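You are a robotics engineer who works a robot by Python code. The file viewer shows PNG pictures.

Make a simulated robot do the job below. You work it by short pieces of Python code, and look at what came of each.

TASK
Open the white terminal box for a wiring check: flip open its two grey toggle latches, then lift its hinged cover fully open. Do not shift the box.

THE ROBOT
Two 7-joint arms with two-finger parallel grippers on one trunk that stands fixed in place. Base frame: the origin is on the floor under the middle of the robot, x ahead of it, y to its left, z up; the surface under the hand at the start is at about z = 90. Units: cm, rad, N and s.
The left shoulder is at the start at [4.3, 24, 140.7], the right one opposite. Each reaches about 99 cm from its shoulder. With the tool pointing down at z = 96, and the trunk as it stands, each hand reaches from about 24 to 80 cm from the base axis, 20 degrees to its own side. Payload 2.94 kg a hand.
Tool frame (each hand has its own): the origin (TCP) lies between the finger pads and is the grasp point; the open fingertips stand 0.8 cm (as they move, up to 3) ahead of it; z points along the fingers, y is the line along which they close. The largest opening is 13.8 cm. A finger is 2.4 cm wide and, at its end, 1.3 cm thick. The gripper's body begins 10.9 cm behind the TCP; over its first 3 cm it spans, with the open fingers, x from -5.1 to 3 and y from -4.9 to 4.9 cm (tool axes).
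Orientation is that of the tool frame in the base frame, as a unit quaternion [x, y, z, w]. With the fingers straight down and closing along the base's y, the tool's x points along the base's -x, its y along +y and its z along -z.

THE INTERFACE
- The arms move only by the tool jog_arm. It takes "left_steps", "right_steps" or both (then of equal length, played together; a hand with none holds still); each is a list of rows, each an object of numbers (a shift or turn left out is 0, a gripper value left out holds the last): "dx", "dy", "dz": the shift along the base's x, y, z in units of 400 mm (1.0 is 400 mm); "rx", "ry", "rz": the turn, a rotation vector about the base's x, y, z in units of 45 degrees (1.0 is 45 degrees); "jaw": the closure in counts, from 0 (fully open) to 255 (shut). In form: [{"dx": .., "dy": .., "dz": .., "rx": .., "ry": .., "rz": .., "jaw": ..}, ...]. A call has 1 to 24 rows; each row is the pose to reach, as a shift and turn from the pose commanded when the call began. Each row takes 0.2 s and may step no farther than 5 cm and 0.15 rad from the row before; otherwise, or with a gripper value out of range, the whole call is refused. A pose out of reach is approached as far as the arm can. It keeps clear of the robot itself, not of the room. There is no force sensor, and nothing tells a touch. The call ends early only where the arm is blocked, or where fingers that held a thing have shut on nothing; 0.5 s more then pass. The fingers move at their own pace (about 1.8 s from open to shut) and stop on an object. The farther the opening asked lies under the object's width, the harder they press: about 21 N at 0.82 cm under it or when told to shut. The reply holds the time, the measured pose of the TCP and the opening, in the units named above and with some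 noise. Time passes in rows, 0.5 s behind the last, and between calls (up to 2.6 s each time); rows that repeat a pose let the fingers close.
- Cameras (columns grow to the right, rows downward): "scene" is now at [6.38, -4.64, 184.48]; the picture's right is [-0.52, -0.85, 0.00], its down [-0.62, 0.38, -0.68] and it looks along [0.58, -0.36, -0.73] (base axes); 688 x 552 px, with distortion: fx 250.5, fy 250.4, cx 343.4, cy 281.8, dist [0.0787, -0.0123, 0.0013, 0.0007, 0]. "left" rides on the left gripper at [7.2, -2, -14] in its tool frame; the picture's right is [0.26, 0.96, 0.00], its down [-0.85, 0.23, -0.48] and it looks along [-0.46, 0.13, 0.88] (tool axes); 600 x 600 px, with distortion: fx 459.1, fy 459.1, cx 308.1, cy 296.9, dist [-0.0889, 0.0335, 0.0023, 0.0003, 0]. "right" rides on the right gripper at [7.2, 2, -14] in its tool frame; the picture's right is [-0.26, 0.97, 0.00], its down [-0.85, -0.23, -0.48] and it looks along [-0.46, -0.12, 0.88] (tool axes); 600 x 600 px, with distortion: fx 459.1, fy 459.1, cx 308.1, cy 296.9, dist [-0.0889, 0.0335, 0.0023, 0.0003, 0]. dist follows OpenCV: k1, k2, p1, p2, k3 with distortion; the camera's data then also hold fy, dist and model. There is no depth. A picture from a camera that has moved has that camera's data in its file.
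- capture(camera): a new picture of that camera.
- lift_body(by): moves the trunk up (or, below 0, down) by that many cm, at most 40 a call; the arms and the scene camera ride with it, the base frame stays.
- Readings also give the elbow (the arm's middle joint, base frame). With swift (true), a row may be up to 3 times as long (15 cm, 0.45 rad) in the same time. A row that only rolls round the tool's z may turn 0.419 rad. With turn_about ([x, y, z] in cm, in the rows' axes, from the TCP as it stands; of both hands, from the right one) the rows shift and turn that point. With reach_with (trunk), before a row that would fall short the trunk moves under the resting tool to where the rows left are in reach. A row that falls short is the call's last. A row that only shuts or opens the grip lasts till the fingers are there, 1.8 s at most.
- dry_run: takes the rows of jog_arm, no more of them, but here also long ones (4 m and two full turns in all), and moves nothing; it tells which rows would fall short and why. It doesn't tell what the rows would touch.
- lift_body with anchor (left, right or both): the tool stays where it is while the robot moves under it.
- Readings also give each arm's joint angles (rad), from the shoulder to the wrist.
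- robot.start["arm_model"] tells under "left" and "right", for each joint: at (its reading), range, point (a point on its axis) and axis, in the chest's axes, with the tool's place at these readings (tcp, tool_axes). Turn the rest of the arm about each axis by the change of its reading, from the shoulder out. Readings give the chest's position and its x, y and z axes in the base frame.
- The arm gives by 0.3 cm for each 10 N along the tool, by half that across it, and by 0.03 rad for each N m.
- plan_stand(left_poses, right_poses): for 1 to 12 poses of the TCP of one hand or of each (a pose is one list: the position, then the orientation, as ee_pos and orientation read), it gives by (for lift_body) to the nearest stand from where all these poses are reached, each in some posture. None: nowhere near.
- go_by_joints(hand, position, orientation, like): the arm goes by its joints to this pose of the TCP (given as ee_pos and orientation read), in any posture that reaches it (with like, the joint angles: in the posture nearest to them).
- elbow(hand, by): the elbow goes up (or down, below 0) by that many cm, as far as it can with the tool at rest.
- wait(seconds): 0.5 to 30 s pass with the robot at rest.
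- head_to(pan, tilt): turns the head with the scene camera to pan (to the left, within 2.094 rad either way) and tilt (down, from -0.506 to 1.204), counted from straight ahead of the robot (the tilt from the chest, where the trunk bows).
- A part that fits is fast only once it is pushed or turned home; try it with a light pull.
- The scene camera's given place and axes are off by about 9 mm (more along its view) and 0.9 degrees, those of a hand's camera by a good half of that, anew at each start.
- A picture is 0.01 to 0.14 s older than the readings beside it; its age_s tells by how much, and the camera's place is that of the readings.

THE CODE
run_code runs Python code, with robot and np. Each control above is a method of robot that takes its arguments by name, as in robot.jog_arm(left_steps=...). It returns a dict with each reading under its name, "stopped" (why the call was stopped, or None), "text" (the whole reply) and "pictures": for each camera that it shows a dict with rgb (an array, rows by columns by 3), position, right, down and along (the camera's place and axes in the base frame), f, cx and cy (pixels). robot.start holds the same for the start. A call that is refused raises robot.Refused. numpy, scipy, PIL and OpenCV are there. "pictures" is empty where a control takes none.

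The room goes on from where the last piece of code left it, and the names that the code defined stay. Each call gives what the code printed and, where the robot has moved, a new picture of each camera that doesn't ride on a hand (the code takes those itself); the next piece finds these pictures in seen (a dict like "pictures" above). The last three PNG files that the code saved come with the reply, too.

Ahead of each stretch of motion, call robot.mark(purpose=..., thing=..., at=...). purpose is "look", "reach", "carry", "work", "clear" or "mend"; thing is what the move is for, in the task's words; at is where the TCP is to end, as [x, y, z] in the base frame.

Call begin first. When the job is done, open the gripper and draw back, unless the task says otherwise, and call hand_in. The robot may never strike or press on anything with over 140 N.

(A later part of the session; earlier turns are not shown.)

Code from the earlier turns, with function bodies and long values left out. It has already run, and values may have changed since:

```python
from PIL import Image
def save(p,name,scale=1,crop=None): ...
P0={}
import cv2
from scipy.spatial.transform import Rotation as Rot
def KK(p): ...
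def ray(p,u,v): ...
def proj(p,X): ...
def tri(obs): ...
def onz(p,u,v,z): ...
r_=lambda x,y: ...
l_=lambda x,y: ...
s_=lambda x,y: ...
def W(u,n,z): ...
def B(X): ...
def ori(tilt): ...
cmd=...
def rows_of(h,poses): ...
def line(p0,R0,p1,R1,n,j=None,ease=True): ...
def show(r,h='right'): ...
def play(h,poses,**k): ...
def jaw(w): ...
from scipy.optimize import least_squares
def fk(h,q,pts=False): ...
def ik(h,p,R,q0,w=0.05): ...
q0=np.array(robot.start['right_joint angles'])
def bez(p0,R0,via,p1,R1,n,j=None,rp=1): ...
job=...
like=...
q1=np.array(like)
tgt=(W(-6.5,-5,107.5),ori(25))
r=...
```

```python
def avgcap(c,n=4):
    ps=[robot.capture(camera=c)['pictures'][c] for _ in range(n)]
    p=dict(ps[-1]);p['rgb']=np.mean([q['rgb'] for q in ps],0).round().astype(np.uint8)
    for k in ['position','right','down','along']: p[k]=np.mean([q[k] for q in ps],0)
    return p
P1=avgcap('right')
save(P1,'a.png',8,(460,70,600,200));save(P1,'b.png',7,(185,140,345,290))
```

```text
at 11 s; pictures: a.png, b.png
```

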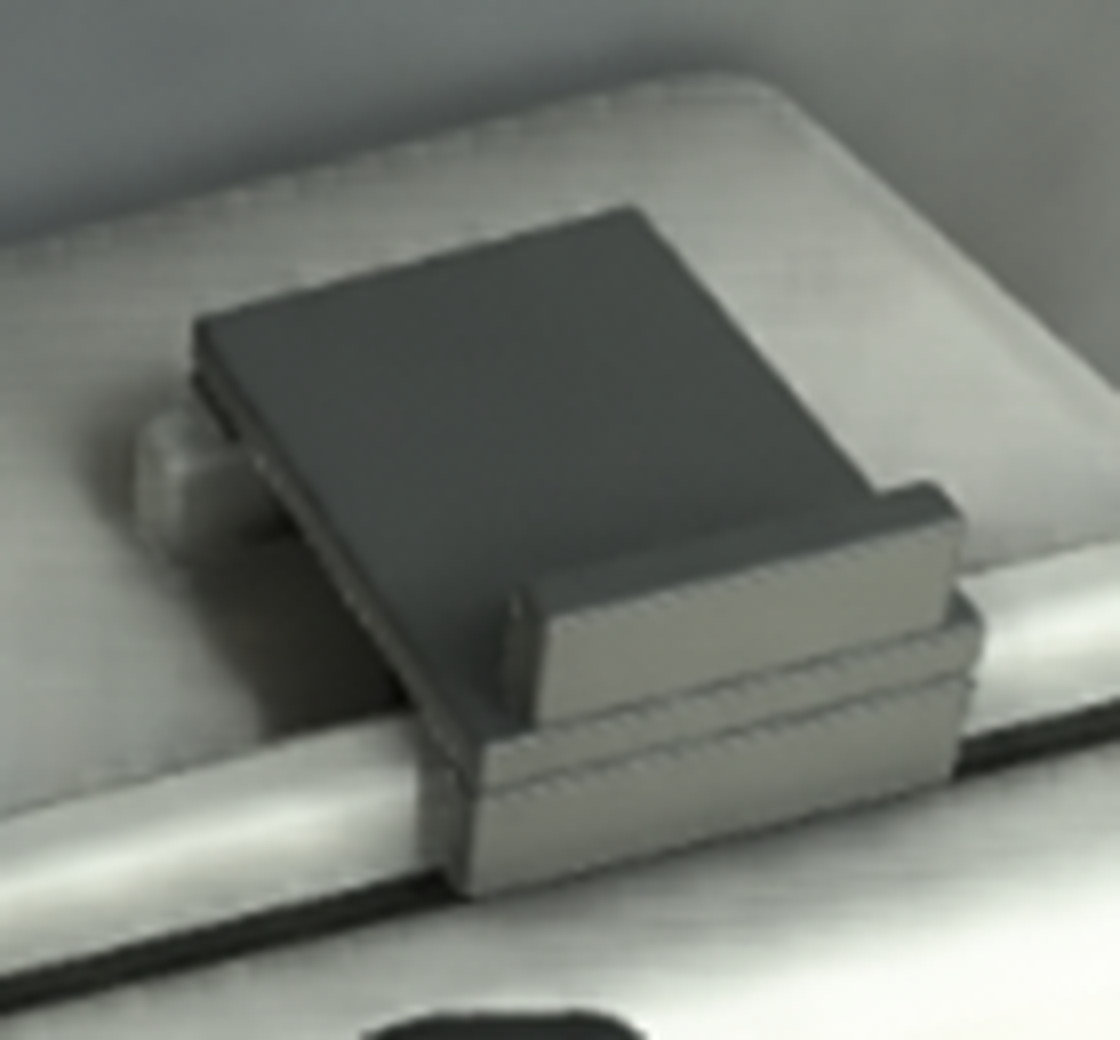

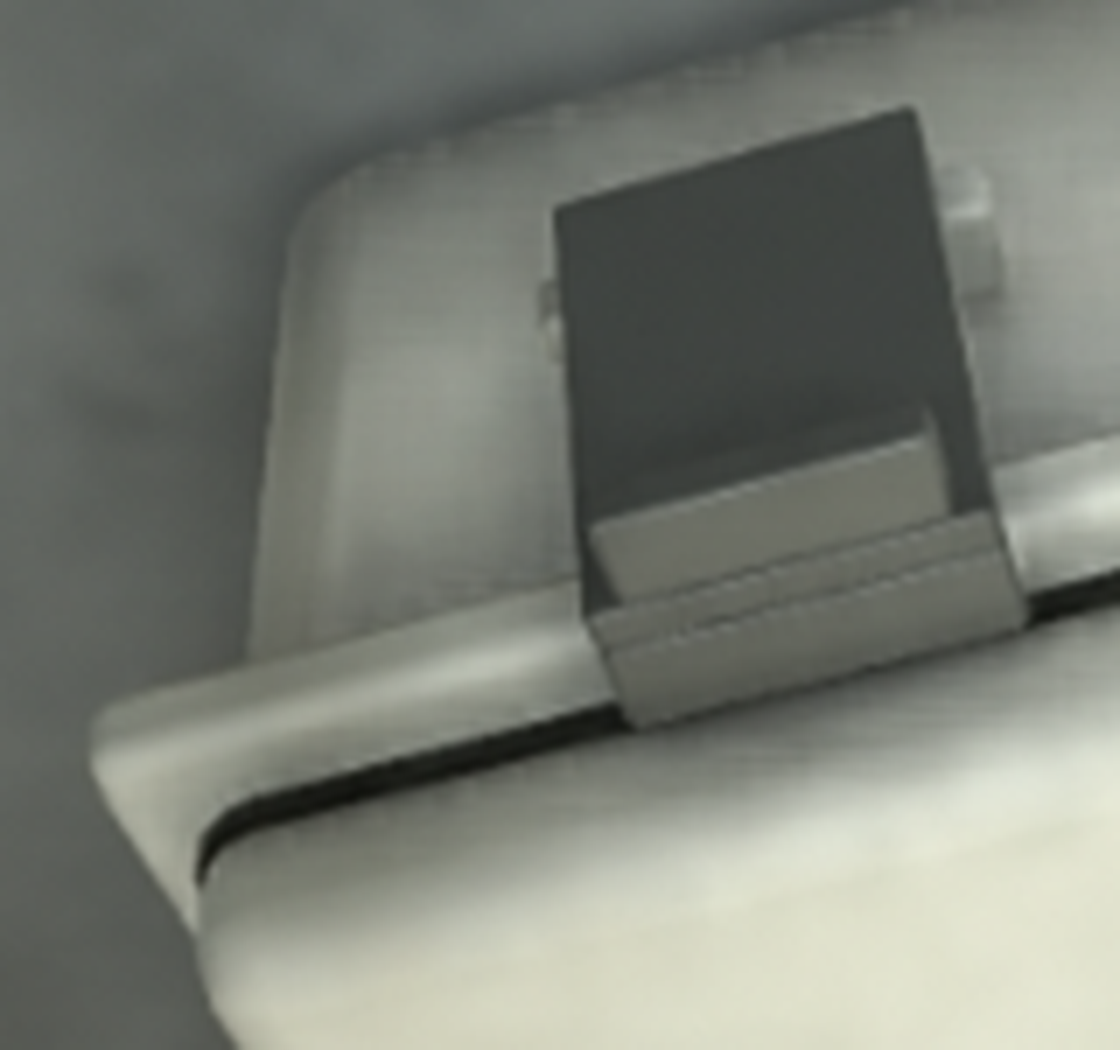

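```python
a_=lambda x,y:(P1,460+x/8-.5,70+y/8-.5)
b_=lambda x,y:(P1,185+x/7-.5,140+y/7-.5)
f_=lambda x,y:(P1,x/2-.5,y/2-.5)
P0['right']['cam']='right';P0['left']['cam']='left';P1['cam']='right';P0['scene']['cam']='scene'
OBS={'tabL ol':[r_(993,402),l_(513,515),a_(965,520)],
'tabL or':[r_(941,370),l_(434,396),a_(548,622)],
'hookL il':[r_(964,461),l_(450,587),a_(950,778)],
'hookL ir':[r_(893,420),l_(342,436),a_(468,897)],
'lowL r':[r_(853,315),l_(495,400),a_(198,320)],
'lowL l':[l_(592,541),a_(635,203)],
'plateL topl':[l_(490,548),a_(985,617)],
'plateL topr':[l_(384,408),a_(484,746)],
'tabR ol':[r_(672,213),b_(926,437)],
'tabR or':[r_(617,180),b_(590,528)],
'hookR il':[r_(650,280),b_(1030,622)],
'hookR ir':[r_(568,232),b_(637,731)],
'lowR r':[r_(548,134),b_(554,208)],
'dot':[r_(873,243),l_(695,446),f_(983,80)],
'screw1':[r_(457,582),f_(760,698)],
'screw2':[r_(651,683),f_(988,646)],
'lab1':[r_(790,507),l_(105,492),f_(989,511)],
'lab2':[r_(753,556),l_(45,542),f_(985,552)],
'lab3':[r_(620,413),f_(747,565)],
'lab4':[r_(582,463),f_(755,606)],
'flFR':[r_(452,140),b_(90,755)],
'lidBR':[r_(55,738),f_(627,855)],
'lidBL':[r_(605,995),f_(1141,745)],
'dot2':[(P0['right'],452.5/1.5-.5,404.5/1.5-.5),f_(353,653)],
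'dot3':[(P0['right'],450.5/1.5-.5,331/1.5-.5),f_(59,552)],
}
for k,o in OBS.items():
    X,e=tri(o);print(k,B(X),e)
```

```text
tabL ol [ 7.93 -1.48 98.72] [0.19, 0.17, 0.03]
tabL or [ 5.42 -1.53 98.77] [0.19, 0.15, 0.19]
hookL il [ 8.31  0.52 98.94] [0.14, 0.09, 0.16]
hookL ir [ 5.08  0.5  99.  ] [0.16, 0.1, 0.22]
lowL r [ 5.08 -0.57 93.74] [0.18, 0.19, 0.25]
lowL l [ 8.33 -0.25 93.19] [0.13, 0.13]
plateL topl [ 8.22 -0.54 98.7 ] [0.05, 0.05]
plateL topr [ 5.1  -0.27 98.42] [0.01, 0.01]
tabR ol [-5.77 -1.65 99.01] [0.01, 0.01]
tabR or [-8.23 -1.83 99.38] [0.11, 0.11]
hookR il [-5.29  0.26 99.42] [0.17, 0.17]
hookR ir [-8.5   0.25 99.47] [0.13, 0.13]
lowR r [-8.46 -0.96 94.45] [0.21, 0.21]
dot [ 7.19 -2.05 88.94] [0.2, 0.27, 0.28]
screw1 [ -4.35  11.64 100.76] [0.07, 0.07]
screw2 [  3.85  11.72 100.68] [0.05, 0.05]
lab1 [  3.61   4.5  100.24] [0.25, 0.24, 0.24]
lab2 [  3.65   6.34 100.34] [0.12, 0.2, 0.29]
lab3 [ -3.8    4.08 100.63] [0.1, 0.1]
lab4 [ -3.8    6.03 100.78] [0.14, 0.14]
flFR [-12.94  -0.19  98.61] [0.13, 0.13]
lidBR [-12.08  23.32 100.84] [0.04, 0.04]
lidBL [ 11.77  23.56 100.67] [0.01, 0.01]
dot2 [-25.32  15.8   88.89] [2.45, 2.45]
dot3 [-31.81   5.88  89.84] [0.08, 0.08]
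at 11 s; pictures: none, as the robot has not moved
```

```python
def saveg(p,name,scale,crop,g=0.6):
    q=dict(p);q['rgb']=(255*(p['rgb']/255.)**g).astype(np.uint8);save(q,name,scale,crop)
saveg(P1,'a.png',8,(40,285,160,420));saveg(P1,'b.png',8,(480,185,600,320))
```

```text
at 11 s; pictures: a.png, b.png
```

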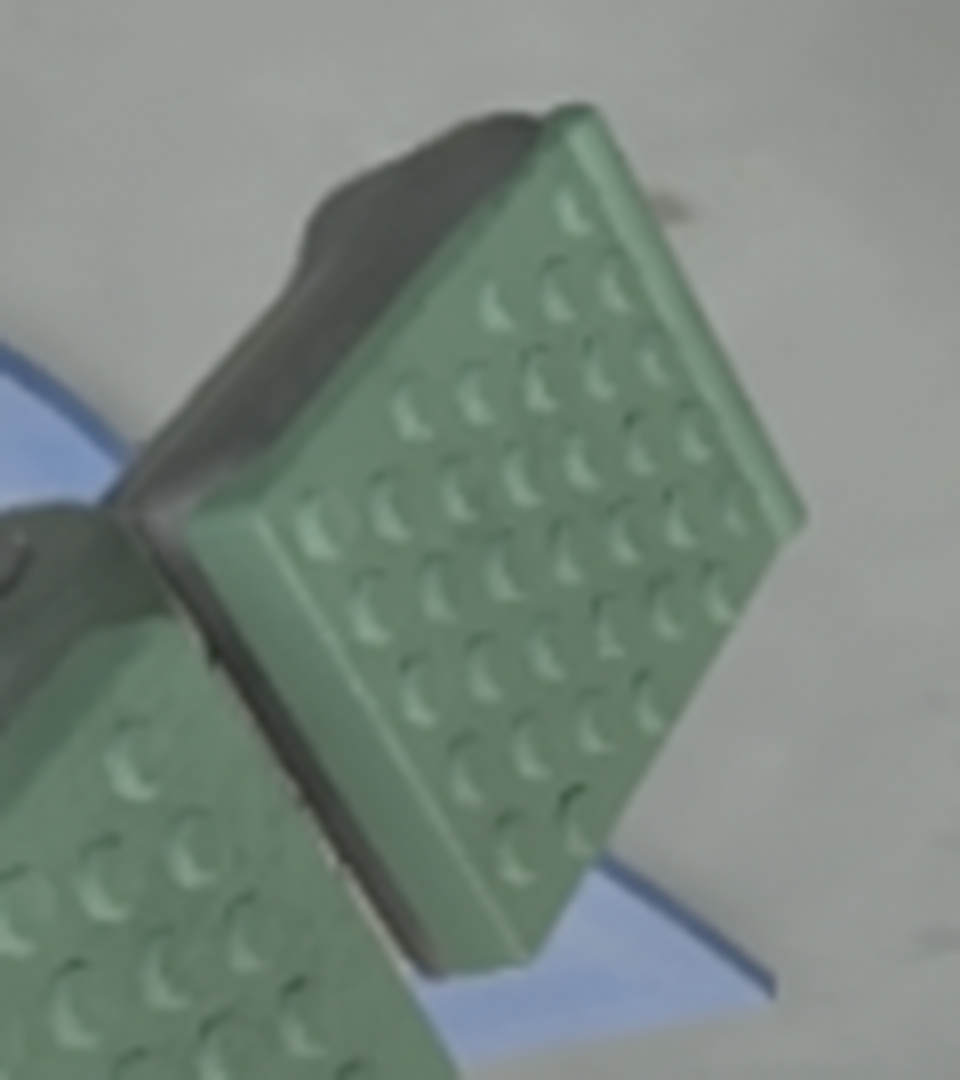

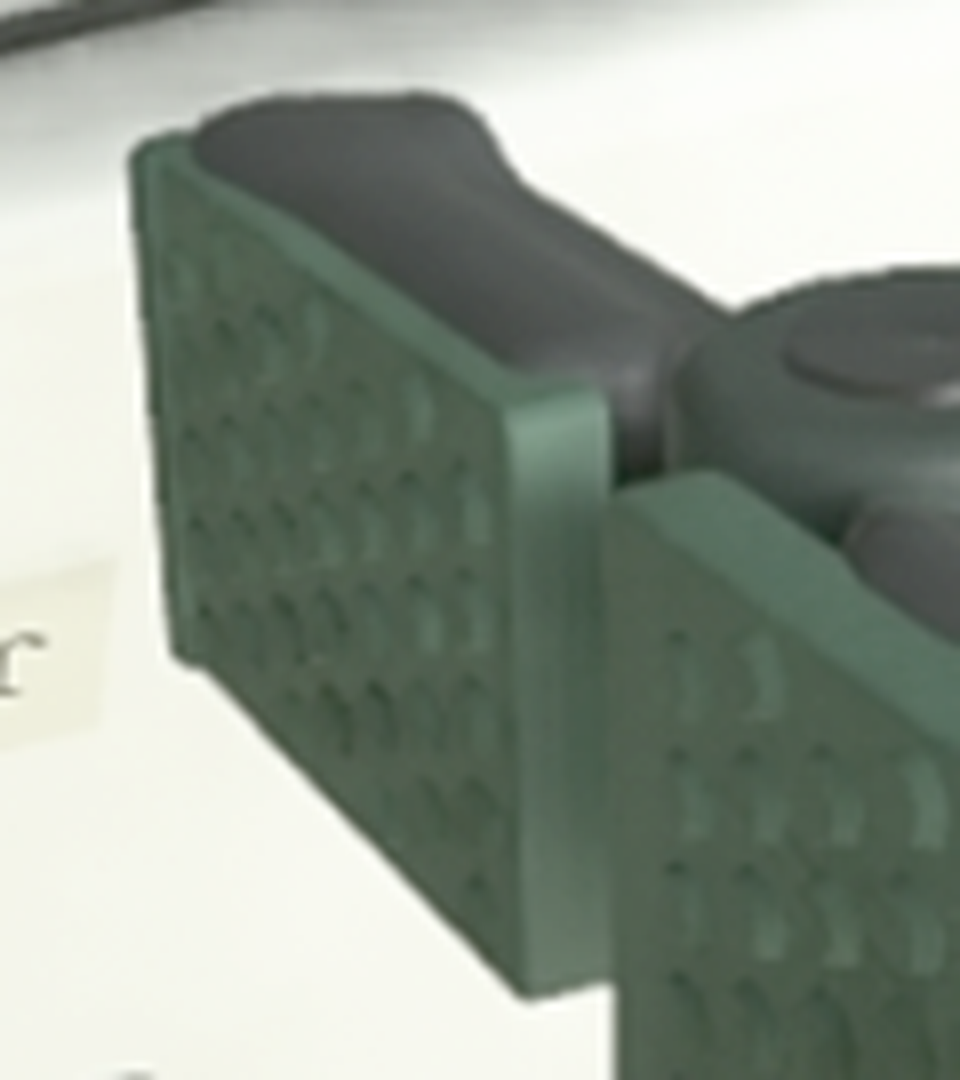

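```python
L1=avgcap('left');L1['cam']='left'
saveg(L1,'a.png',8,(20,205,140,340));saveg(L1,'b.png',8,(450,300,570,435))
```

```text
at 11 s; pictures: a.png, b.png
```

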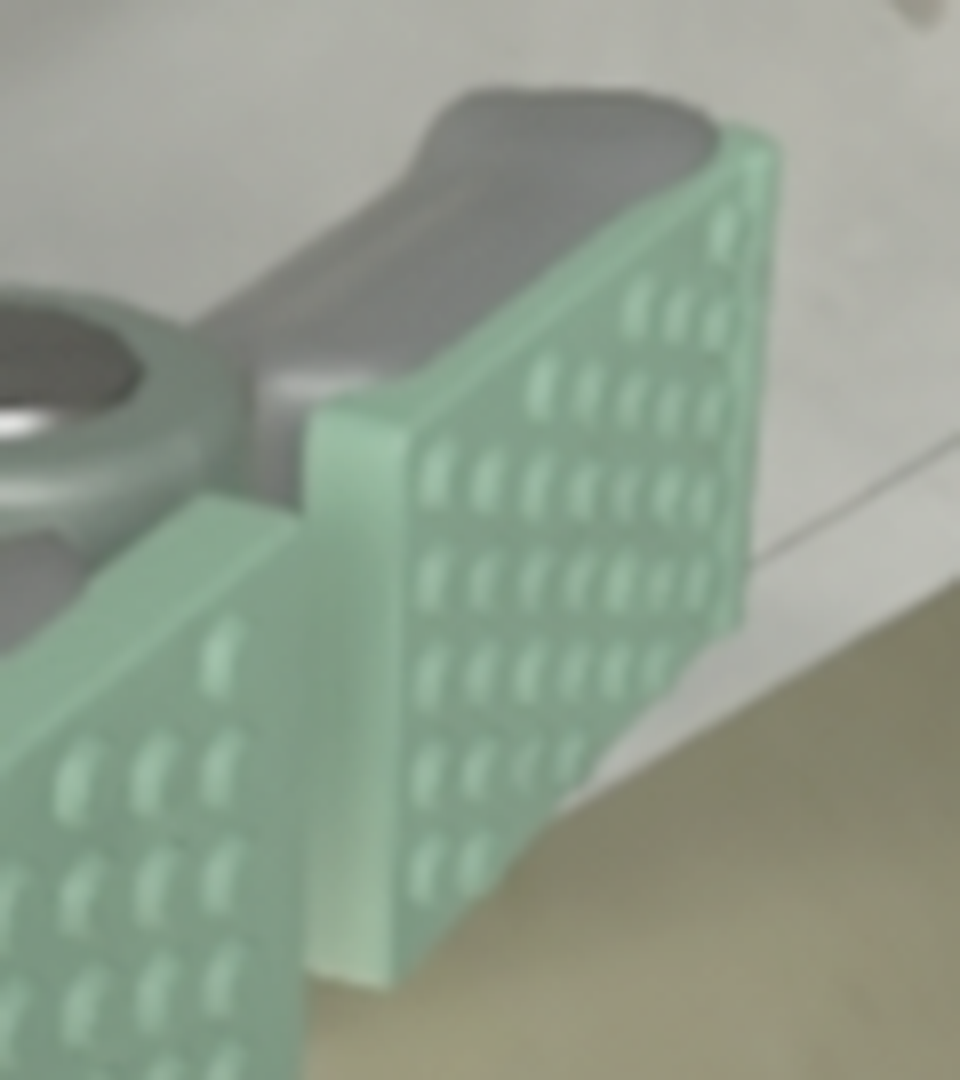

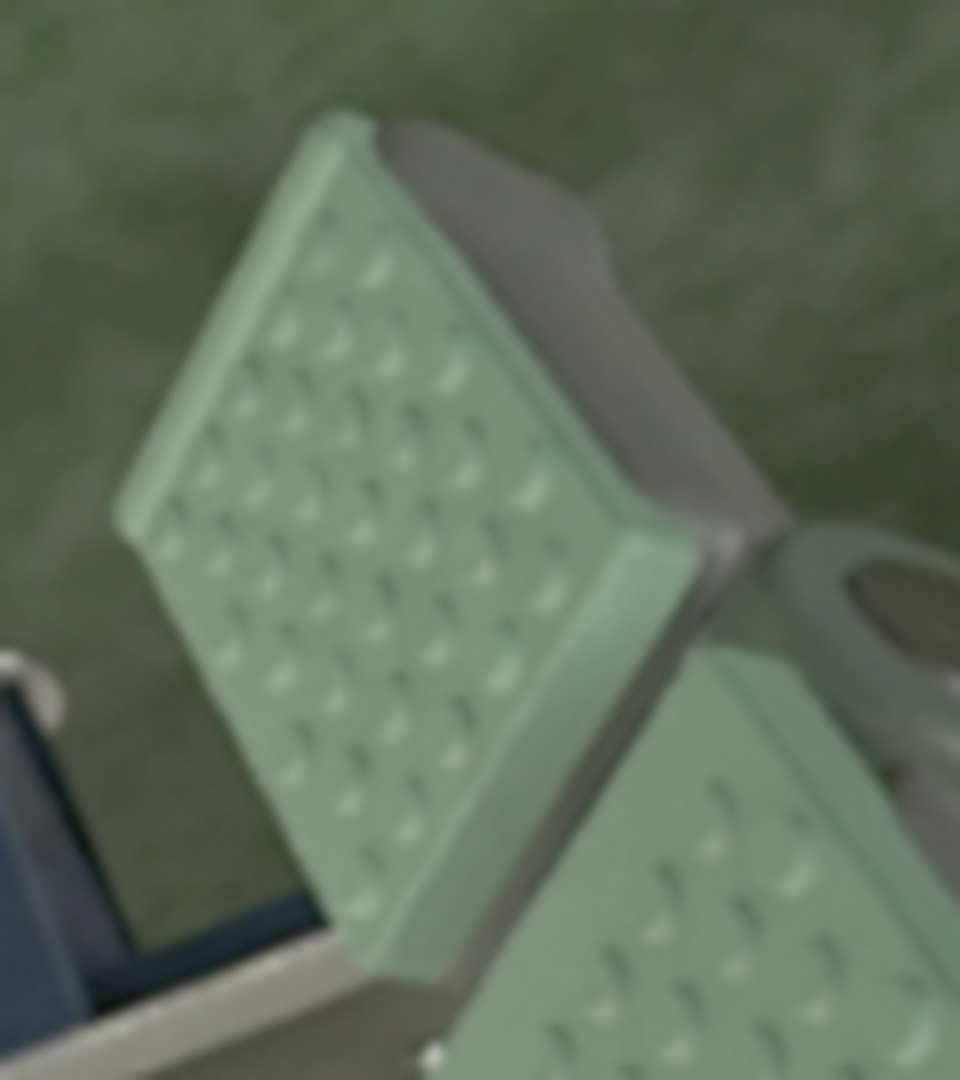

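```python
def camR(p): 
    M=np.stack([p['right'],p['down'],p['along']],1);return Rot.from_matrix(M).as_matrix()
TC={}
for h in ['left','right']:
    Rs=[];ts=[]
    for i in range(6):
        r=robot.capture(camera=h);p=r['pictures'][h]
        if h+'_orientation' in r: Rt=Rot.from_quat(r[h+'_orientation']).as_matrix();pt=np.array(r[h+'_ee_pos'])
        else: Rt=None;break
        Rs.append(Rt.T@camR(p));ts.append(Rt.T@(p['position']-pt))
    if Rt is None:
        s=1 if h=='right' else -1
        t=np.array([7.2,2*s,-14.]);a=-t/np.linalg.norm(t);rr=np.array([-2*s,7.2,0]);rr/=np.linalg.norm(rr);M=np.stack([rr,np.cross(a,rr),a],1)
    else: M=Rot.from_matrix(np.mean(Rs,0)).as_matrix();t=np.mean(ts,0)
    TC[h]=dict(p,position=t,right=M[:,0],down=M[:,1],along=M[:,2],cam=h);print(Rt is None,t,M.T.round(3))
def corr(p,c):
    M=camR(p);q=dict(p);q['position']=p['position']+M@c[:3];M=M@Rot.from_rotvec(c[3:]).as_matrix()
    q['right'],q['down'],q['along']=M.T;return q
cr=lambda x0,y0,L:[(x0+x/8-.5,y0+y/8-.5) for x,y in L]
PAD={'right':cr(40,285,[(594,104),(808,520),(260,512),(531,963)])+cr(480,185,[(130,152),(173,660),(505,412),(524,1000)]),
     'left':cr(20,205,[(779,143),(742,628),(413,428),(389,991)])+cr(450,300,[(322,113),(112,520),(628,525),(368,970)])}
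def padpts(a,b,c,zb,zt=0.75,w=6.9): return np.array([[a,-w,zt],[-a,-w,zt],[b,-c,zb],[-b,-c,zb],[a,w,zt],[-a,w,zt],[b,c,zb],[-b,c,zb]])
OBS.pop('dot2',None)
def bundle():
    names=list(OBS);X0=np.array([tri(OBS[k])[0] for k in names]);I={k:i for i,k in enumerate(names)}
    same=[['tabL ol','tabL or','tabR ol','tabR or'],['hookL il','hookL ir','hookR il','hookR ir','plateL topl','plateL topr'],['lowL r','lowL l','lowR r'],['lab1','lab2','lab3','lab4','screw1','screw2']]
    def f(x):
        c={'right':x[:6],'left':x[6:12]};g=x[12:16];X=x[16:].reshape(-1,3);res=[]
        for h in c:
            res+=list(c[h][:3]/0.35)+list(c[h][3:]/0.006)
            res+=list(((proj(corr(TC[h],c[h]),padpts(*g))-PAD[h])/0.8).ravel())
        for k in names:
            for p,u,v in OBS[k]: res+=list((proj(corr(p,c[p['cam']]),X[I[k]])[0]-[u,v])/0.7)
        for s in same:
            z=X[[I[k] for k in s],2];res+=list((z-z.mean())/0.04)
        return np.array(res)
    s=least_squares(f,np.r_[np.zeros(12),1.2,1.2,6.9,-2,X0.ravel()],loss='soft_l1')
    x=s.x;print('rms',np.sqrt(np.mean(s.fun**2)),'right',x[:3],np.degrees(x[3:6]),'left',x[6:9],np.degrees(x[9:12]),'pad',x[12:16])
    return {'right':x[:6],'left':x[6:12]},dict(zip(names,x[16:].reshape(-1,3)))
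CAL,PT=bundle()
for k,v in PT.items(): print(k,B(v))
```

```text
True [  7.2  -2.  -14. ] [[ 0.27  0.96  0.  ]
 [-0.85  0.24 -0.47]
 [-0.45  0.13  0.88]]
True [  7.2   2.  -14. ] [[-0.27  0.96  0.  ]
 [-0.85 -0.24 -0.47]
 [-0.45 -0.13  0.88]]
rms 0.5843172233910512 right [0.18 0.18 0.25] [ 0.03 -0.01 -0.53] left [ 0.3  -0.34 -0.19] [ 0.26 -0.48  0.31] pad [ 1.19  1.18  7.05 -2.42]
tabL ol [ 7.34 -2.01 99.52]
tabL or [ 4.84 -2.   99.53]
hookL il [ 7.66 -0.03 99.62]
hookL ir [ 4.53 -0.02 99.64]
lowL r [ 4.51 -1.1  94.54]
lowL l [ 7.61 -1.17 94.53]
plateL topl [ 7.58 -1.3  99.63]
plateL topr [ 4.52 -1.19 99.62]
tabR ol [-5.68 -1.77 99.51]
tabR or [-8.19 -1.75 99.53]
hookR il [-5.3   0.17 99.63]
hookR ir [-8.45  0.28 99.63]
lowR r [-8.5  -0.92 94.55]
dot [ 6.54 -2.52 89.79]
screw1 [ -4.26  11.46 100.94]
screw2 [  3.77  11.34 100.93]
lab1 [  3.14   3.88 100.94]
lab2 [  3.17   5.72 100.95]
lab3 [ -3.79   3.86 100.92]
lab4 [ -3.79   5.9  100.94]
flFR [-12.85  -0.12  98.8 ]
lidBR [-11.82  23.17 101.  ]
lidBL [ 11.72  23.11 100.78]
dot3 [-31.64   6.09  90.15]
at 11 s; pictures: none, as the robot has not moved
```

```python
for h,s in [('right',1),('left',-1)]:
    t=np.array([7.24,1.97*s,-13.95]);a=np.array([-0.4583,-0.1249*s,0.880]);a/=np.linalg.norm(a);rr=np.array([-0.2631*s,0.9648,0]);rr/=np.linalg.norm(rr)
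    TC[h].update(position=t,right=rr,down=np.cross(a,rr),along=a)
def toolof(p):
    h=p['cam'];Rt=camR(p)@camR(TC[h]).T;return p['position']-Rt@TC[h]['position'],Rot.from_matrix(Rt)
for p in [P0['left'],L1,P0['right'],P1]: print(toolof(p)[0],toolof(p)[1].as_quat().round(4).tolist())
print(np.array([robot.capture(camera='right')['pictures']['right']['position'] for _ in range(4)]))
CAL,PT=bundle()
d=sum(PT[a]-PT[b] for a,b in [('tabL ol','tabR or'),('hookL il','hookR ir'),('lowL l','lowR r'),('lidBL','lidBR'),('screw2','screw1')]);d[2]=0
U=d/np.linalg.norm(d);N=np.array([U[1],-U[0],0]);print(U,np.degrees(np.arctan2(U[1],U[0])))
O=np.mean([PT[k] for k in ['hookL il','hookL ir','hookR il','hookR ir']],0);O[2]=0
for k,v in PT.items(): print(k,B(v))
def onplane(o3,ax,val):
    p,u,v=o3;o,d=ray(corr(p,CAL[p['cam']]),u,v);ob=B(o);db=np.array([d@U,d@N,d[2]]);return ob+db*(val-ob[ax])/db[ax]
zt=PT['dot'][2]
print('body foot',onplane(f_(850,224),2,zt),onplane(f_(700,265),2,zt),onplane(f_(850,224),2,90))
for n in [-0.9,-0.7,-0.5]: print('rim bottom',onplane(a_(100,783),1,n),onplane(b_(400,620),1,n))
print('lug',onplane(a_(178,462),0,4.5),onplane(a_(180,560),0,4.5),onplane(a_(145,420),0,4.5))
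print('cab edge',onplane(f_(300,134),2,zt))
```

```text
[ 51.04  -0.67 142.39] [-0.0004, 1.0, 0.0003, 0.0003]
[ 51.06  -0.69 142.37] [-0.0004, 1.0, 0.0005, 0.0002]
[ 14.63 -54.73 146.31] [-0.0004, 1.0, 0.0004, -0.0003]
[ 40.56 -34.64 107.46] [0.3765, 0.9009, -0.0831, 0.1992]
[[ 33.21 -24.4  117.06]
 [ 33.21 -24.4  117.06]
 [ 33.21 -24.4  117.06]
 [ 33.21 -24.4  117.06]]
rms 0.5560172862203652 right [0.17 0.17 0.22] [ 0.11  0.03 -0.29] left [ 0.23 -0.35 -0.22] [ 0.34 -0.29  0.07] pad [ 1.19  1.18  7.06 -2.4 ]
[0.71 0.71 0.  ] 45.08329278918463
tabL ol [ 7.76 -2.01 99.54]
tabL or [ 5.25 -2.03 99.54]
hookL il [ 8.06 -0.03 99.64]
hookL ir [ 4.93 -0.05 99.65]
lowL r [ 4.92 -1.15 94.57]
lowL l [ 8.04 -1.18 94.56]
plateL topl [ 8.   -1.29 99.64]
plateL topr [ 4.93 -1.22 99.63]
tabR ol [-5.28 -1.95 99.53]
tabR or [-7.79 -1.96 99.54]
hookR il [-4.92  0.01 99.64]
hookR ir [-8.07  0.07 99.64]
lowR r [-8.08 -1.13 94.57]
dot [ 6.97 -2.58 89.87]
screw1 [ -4.01  11.34 100.92]
screw2 [  4.04  11.33 100.92]
lab1 [  3.5    3.87 100.92]
lab2 [  3.52   5.71 100.93]
lab3 [ -3.45   3.74 100.91]
lab4 [ -3.47   5.78 100.93]
flFR [-12.46  -0.36  98.78]
lidBR [-11.69  22.97 100.94]
lidBL [ 11.87  23.17 100.81]
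dot3 [-31.29   5.66  90.03]
body foot [ 2.66  1.14 89.87] [-2.51  1.17 89.87] [ 2.63  1.06 90.  ]
rim bottom [ 2.82 -0.9  98.73] [-9.63 -0.9  98.8 ]
rim bottom [ 2.91 -0.7  98.51] [-9.7  -0.7  98.58]
rim bottom [ 2.99 -0.5  98.28] [-9.77 -0.5  98.35]
lug [ 4.5  -0.67 95.43] [ 4.5   0.07 95.56] [ 4.5  -0.59 94.76]
cab edge [-12.96  -6.91  89.87]
at 11 s; pictures: none, as the robot has not moved
```

```python
TIP=np.array([1.2,0,3.0])
def at(u,n,z,tilt,tip=None,j=255):
    R=ori(tilt);return (W(u,n,z)-R.apply(TIP if tip is None else tip),R,j)
g=at(-6.5,-1.7,101.2,40)
ps=line(*cmd['right'],g[0],g[1],10,255)
print(robot.dry_run(right_steps=rows_of('right',ps))['text'])
robot.mark(purpose='reach',thing='right grey toggle latch',at=g[0].tolist())
r=play('right',ps)
P2=avgcap('right');P2['cam']='right';save(P2,'r.png',2);saveg(P2,'a.png',7,(230,200,390,360))
L2=avgcap('left');L2['cam']='left'
print(B(toolof(P2)[0]))
print(proj(corr(TC['right'],CAL['right']),[[1.2,0,3],[1.2,0,2.5],[1.2,0,-0.15]]))
```

```text
every row is in reach
stopped None t 13.2 pos [41.94, -36.9, 104.26] box [ -6.6   -2.58 104.26] cmd [ -6.5   -2.71 104.27] w 0.0 rot err [ 0.1  -0.12  0.19] q [0.867, 1.312, -1.145, 2.365, -2.492, 1.717, -1.101] elbow [21.96, -57.78, 134.38]
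[ -6.62  -2.73 104.16]
[[295.83 229.44]
 [295.48 233.97]
 [293.33 262.53]]
at 13 s; pictures: scene, r.png, a.png
```

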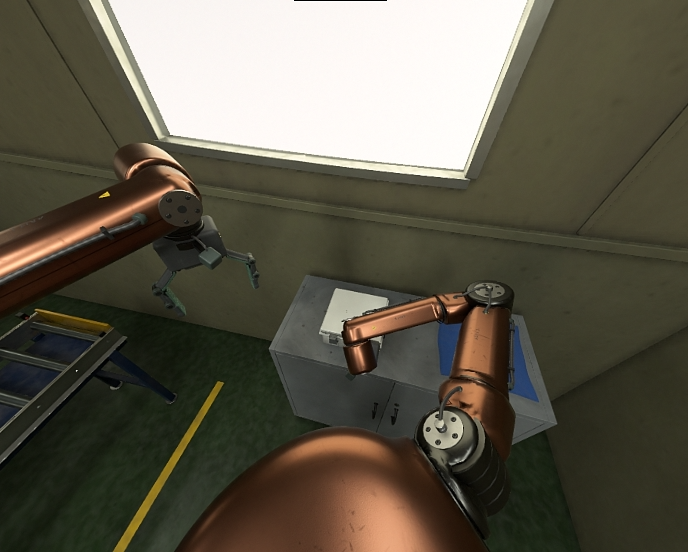

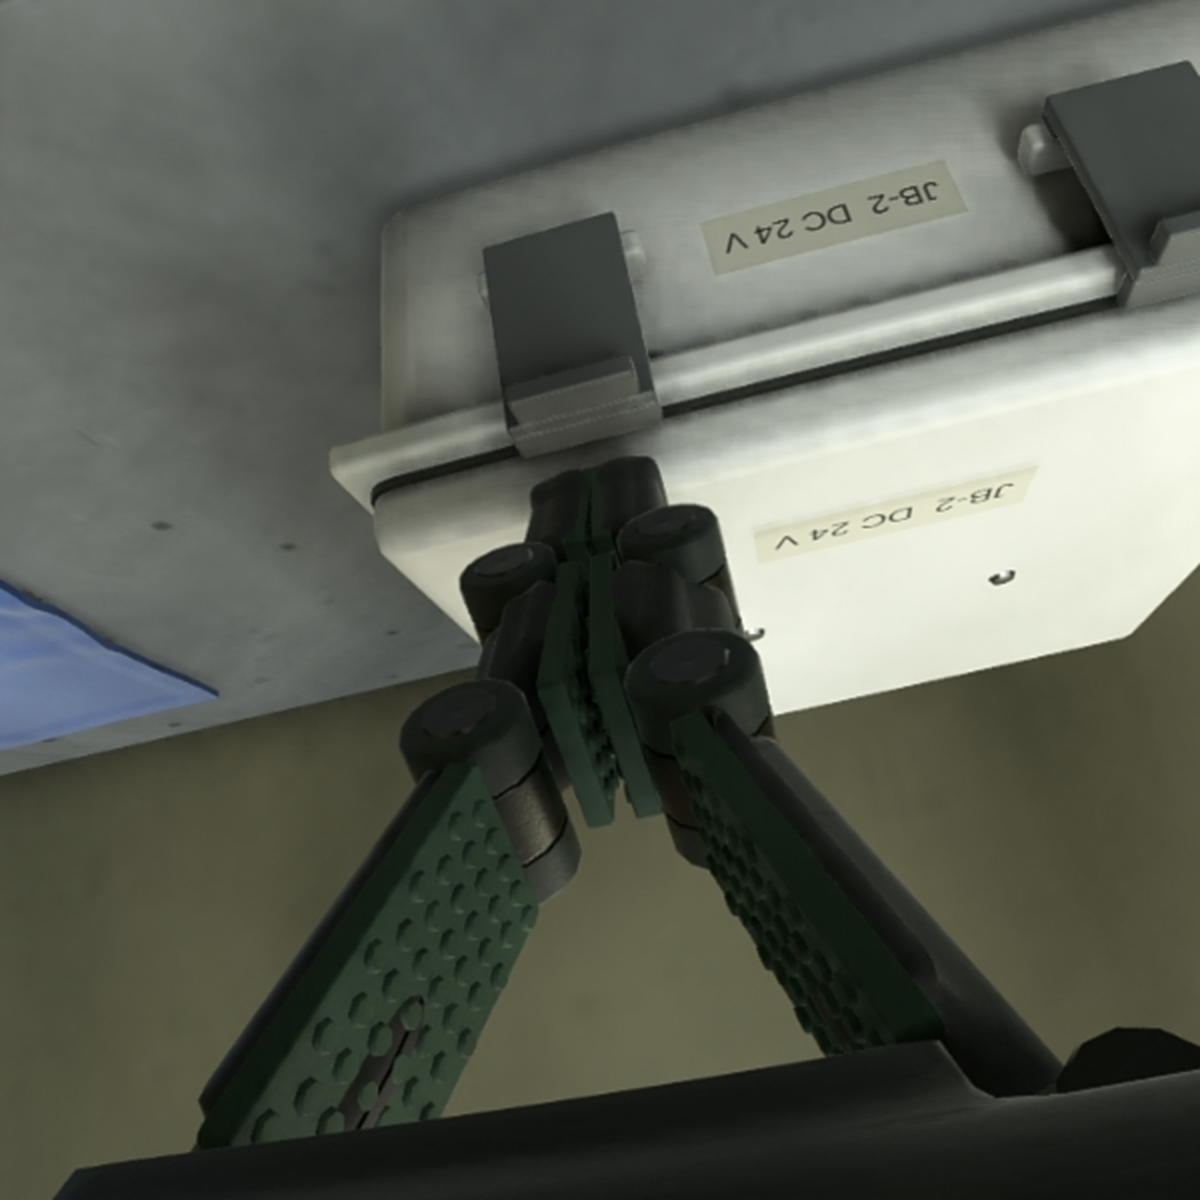

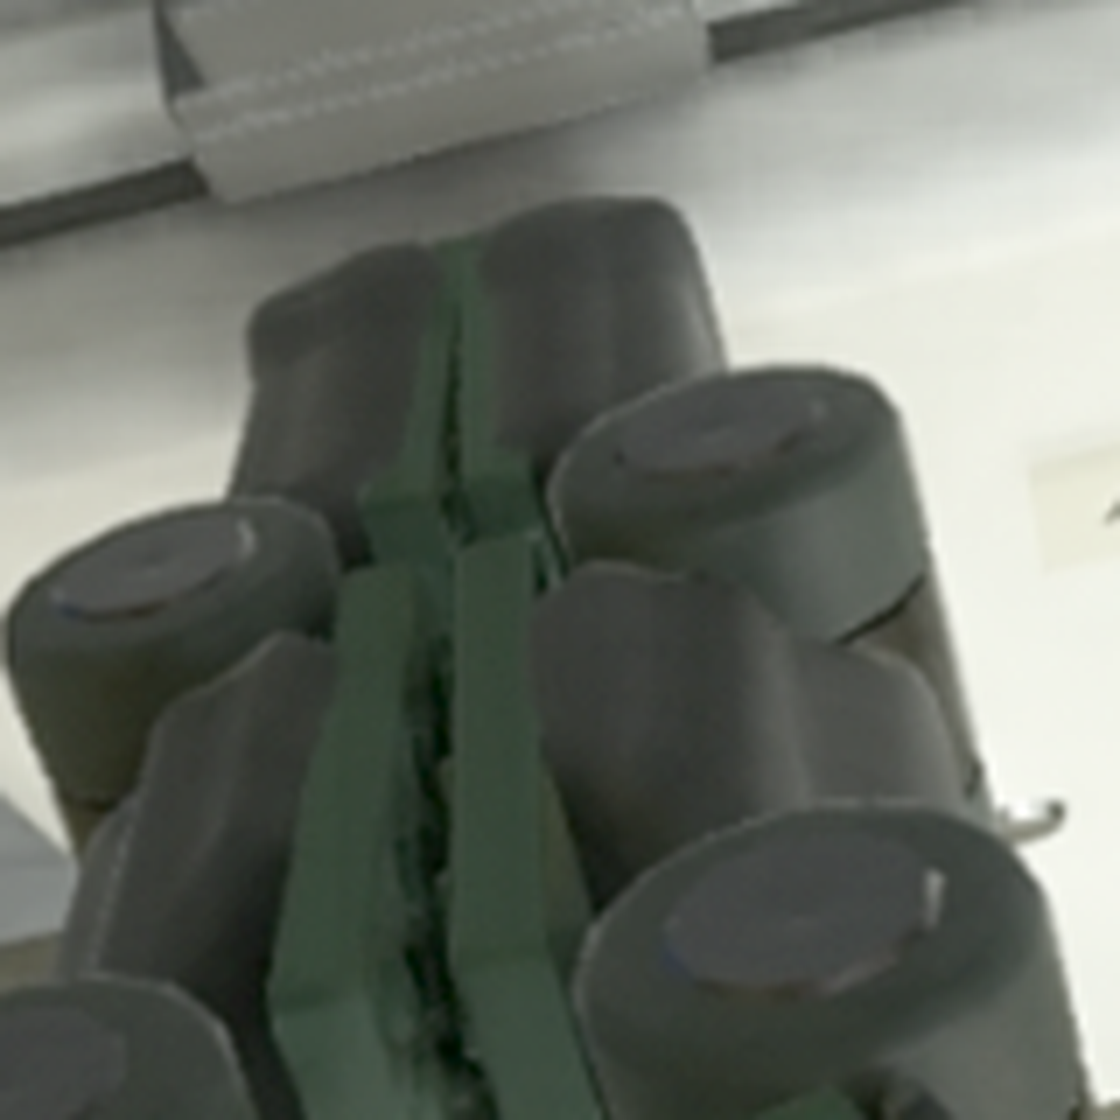

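```python
from PIL import ImageDraw
def overlay(p,name,scale,crop,pts,g=0.8):
    im=Image.fromarray((255*(p['rgb']/255.)**g).astype(np.uint8)).crop(crop);im=im.resize((im.width*scale,im.height*scale),Image.LANCZOS);d=ImageDraw.Draw(im)
    for u,v in proj(corr(p,CAL.get(p['cam'],np.zeros(6))),np.array(pts)):
        x=(u+.5-crop[0])*scale;y=(v+.5-crop[1])*scale;d.ellipse([x-3,y-3,x+3,y+3],outline='red')
    im.save(name)
TIP=np.array([1.2,0,2.55])
tp,tR=toolof(P2)
pts=list(PT.values())+[tp+tR.apply(TIP)]
overlay(P2,'a.png',6,(155,85,355,255),pts);overlay(P2,'b.png',7,(450,10,600,175),pts)
print(B(pts[-1]))
```

```text
[ -6.61  -2.01 101.43]
at 13 s; pictures: a.png, b.png
```

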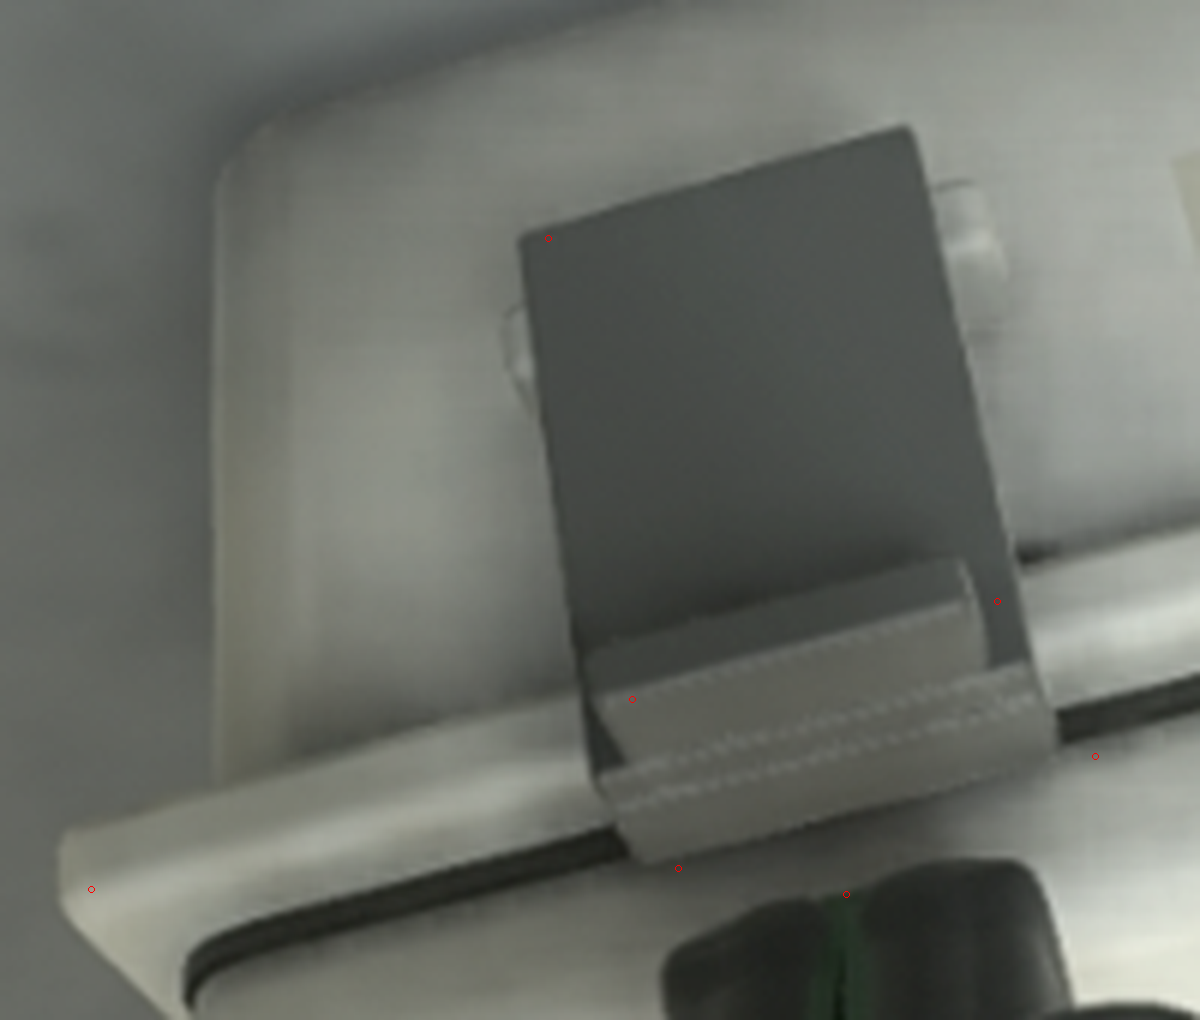

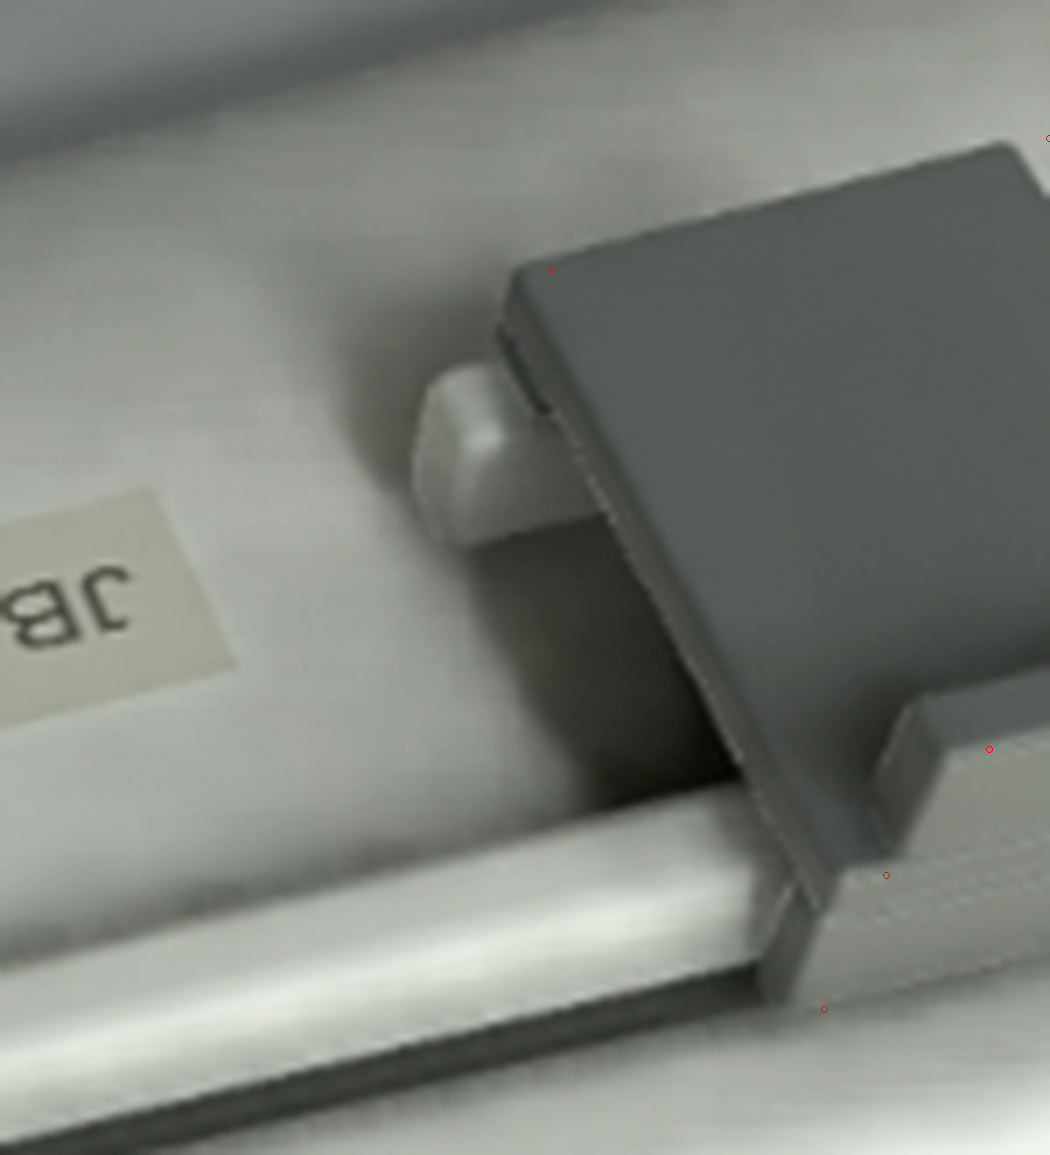

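```python
PV=np.array([-0.9,95.0])
def arc(th,p0=(-1.55,99.2)):
    t=np.radians(th);d=np.array(p0)-PV
    return PV+np.array([d[0]*np.cos(t)-d[1]*np.sin(t),d[0]*np.sin(t)+d[1]*np.cos(t)])
ps=[at(-6.55,-1.7,100.6,40),at(-6.55,-1.55,99.9,40),at(-6.55,-1.55,99.5,40),at(-6.55,-1.55,99.2,40)]+[at(-6.55,*arc(t),40) for t in [3,8,14,21,28,35,42]]
robot.mark(purpose='work',thing='right grey toggle latch',at=ps[-1][0].tolist())
r=play('right',ps)
def look():
    p=avgcap('right',2);p['cam']='right';l=avgcap('left',2);l['cam']='left'
    save(p,'r.png',2);save(l,'l.png',5,(0,0,180,210));return p,l
def shift(l,ref=None):
    ref=ref or L2
    g=lambda p:cv2.cvtColor(p['rgb'],cv2.COLOR_RGB2GRAY)
    pts=np.float32([[[98,128]],[[55,198]],[[134,204]]])
    q,st,e=cv2.calcOpticalFlowPyrLK(g(ref),g(l),pts,None,winSize=(21,21))
    print('px flow box corner / table dots',(q-pts)[:,0].round(2).tolist())
P3,L3=look();shift(L3)
```

```text
stopped None t 15.8 pos [40.27, -35.22, 100.42] box [ -6.59  -4.95 100.42] cmd [ -6.55  -4.91 100.41] w 0.0 rot err [ 0.12 -0.25  0.35] q [0.812, 1.225, -1.199, 2.363, -2.602, 1.758, -1.042] elbow [22.74, -56.66, 131.23]
px flow box corner / table dots [[-1.75, 1.340000033378601], [-0.009999999776482582, -0.05999999865889549], [-0.07999999821186066, -0.09000000357627869]]
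at 16 s; pictures: scene, r.png, l.png
```

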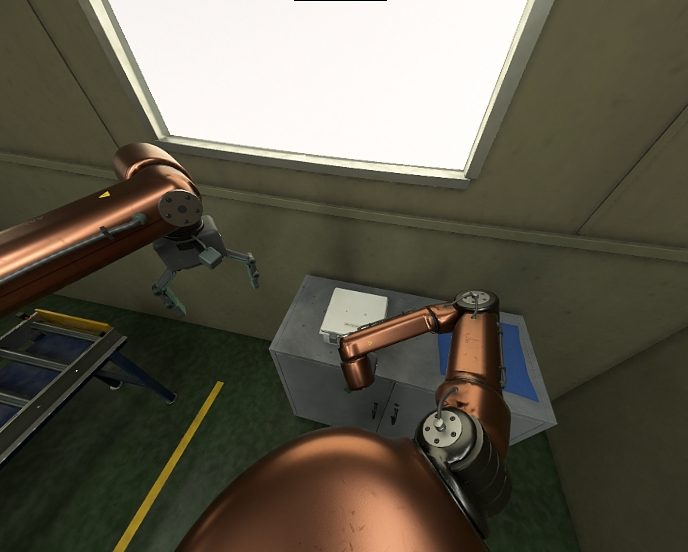

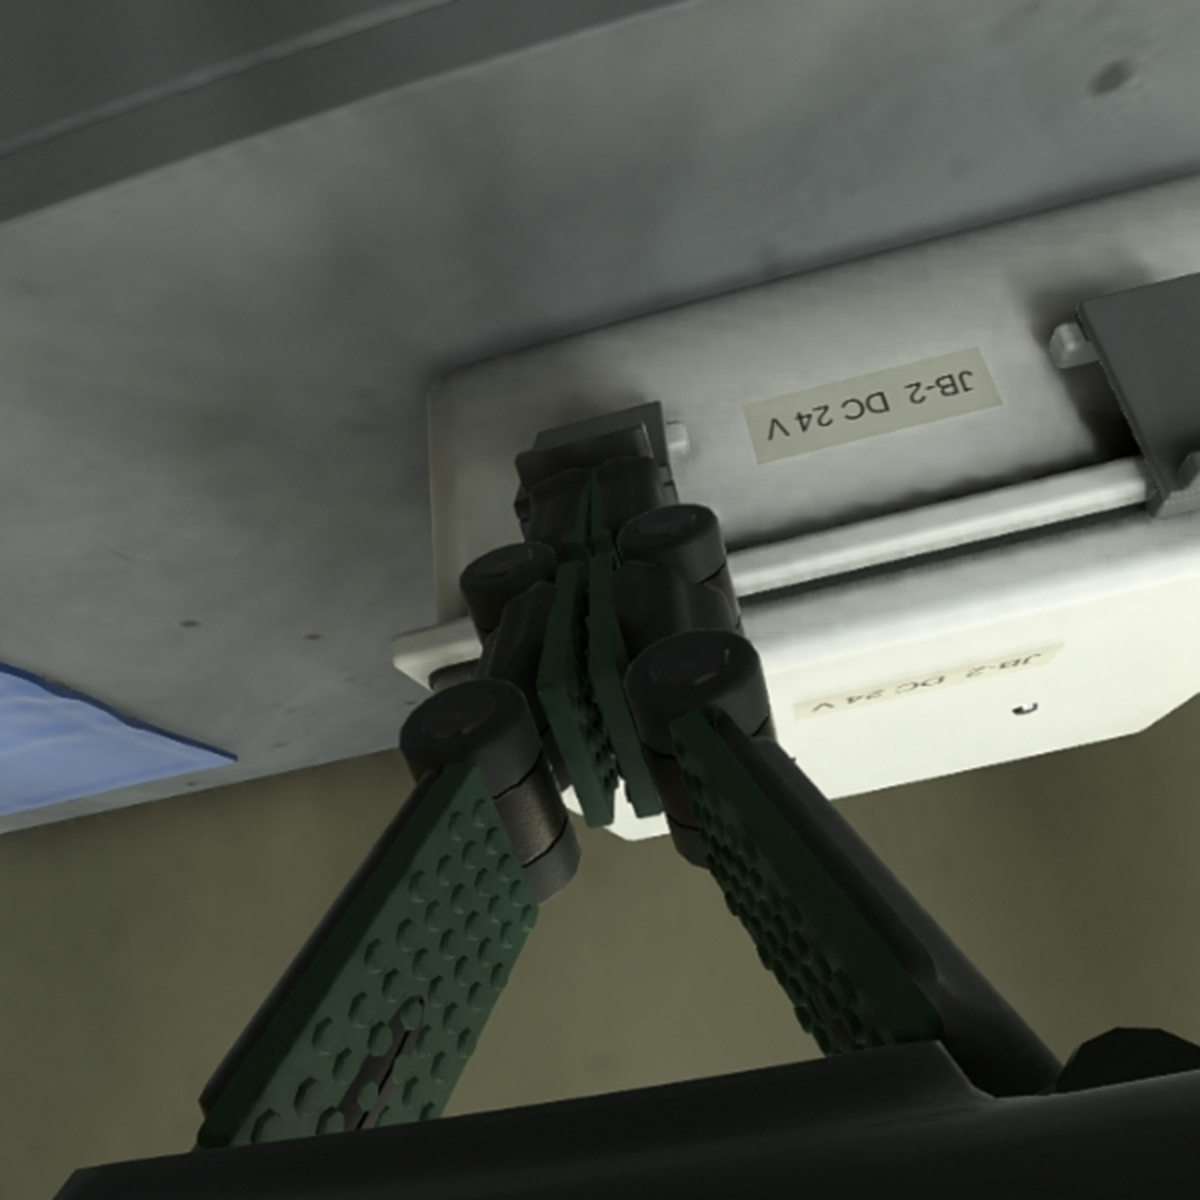

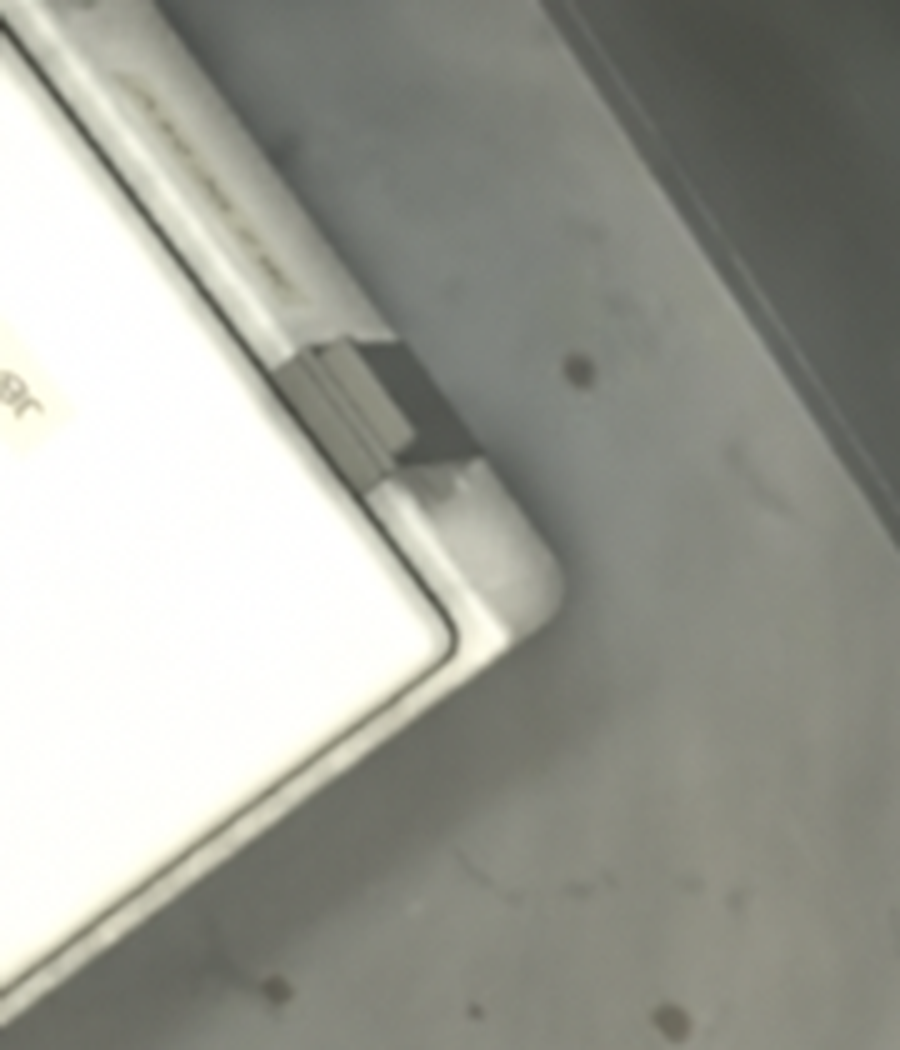

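```python
tp,tR=toolof(P3)
def latchpts(u0,th,dn=0):
    out=[]
    for hw,p in [(1.57,(-1.17,94.56)),(1.57,(-1.2,99.64)),(1.57,(0,99.64)),(1.26,(-2,99.53)),(1.26,(-2,99.13))]:
        n,z=arc(th,p);out+=[W(u0-hw,n+dn,z),W(u0+hw,n+dn,z)]
    return out
overlay(P3,'a.png',10,(240,180,360,280),latchpts(-6.5,42,0.3)+[tp+tR.apply(TIP)],0.55)
overlay(P3,'b.png',2,(0,0,600,600),list(PT.values()))
g=lambda p:cv2.cvtColor(p['rgb'],cv2.COLOR_RGB2GRAY)
def track(l,ref,pt,w=9):
    x,y=pt;A=g(ref)[y-w:y+w+1,x-w:x+w+1].astype(np.float32);m=min(12,x-w);Bm=g(l)[y-w-m:y+w+m+1,x-w-m:x+w+m+1].astype(np.float32)
    A=cv2.resize(A,None,fx=8,fy=8,interpolation=cv2.INTER_CUBIC);Bm=cv2.resize(Bm,None,fx=8,fy=8,interpolation=cv2.INTER_CUBIC)
    _,v,_,loc=cv2.minMaxLoc(cv2.matchTemplate(Bm,A,cv2.TM_CCOEFF_NORMED));return np.array(loc)/8-m,v
for pt,z in [((98,128),99),((75,97),99.6),((57,73),99.6),((110,115),90),((116,74),90),((55,198),90)]:
    d,v=track(L3,L2,pt);print(pt,d,round(v,2),onplane((L2,pt[0]+d[0],pt[1]+d[1]),2,z)-onplane((L2,*pt),2,z))
print(B(tp+tR.apply(TIP)))
```

```text
(98, 128) [-1.75  1.38] 0.99 [0.01 0.29 0.  ]
(75, 97) [-1.75  1.62] 0.99 [0.03 0.3  0.  ]
(57, 73) [-2.25  1.62] 0.99 [-0.01  0.35  0.  ]
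(110, 115) [-1.75  1.12] 1.0 [-0.01  0.31  0.  ]
(116, 74) [ 0.   -0.12] 0.99 [-0.01 -0.01  0.  ]
(55, 198) [-0.12 -0.12] 1.0 [-0.02  0.    0.  ]
[-6.57 -4.29 97.74]
at 16 s; pictures: a.png, b.png
```

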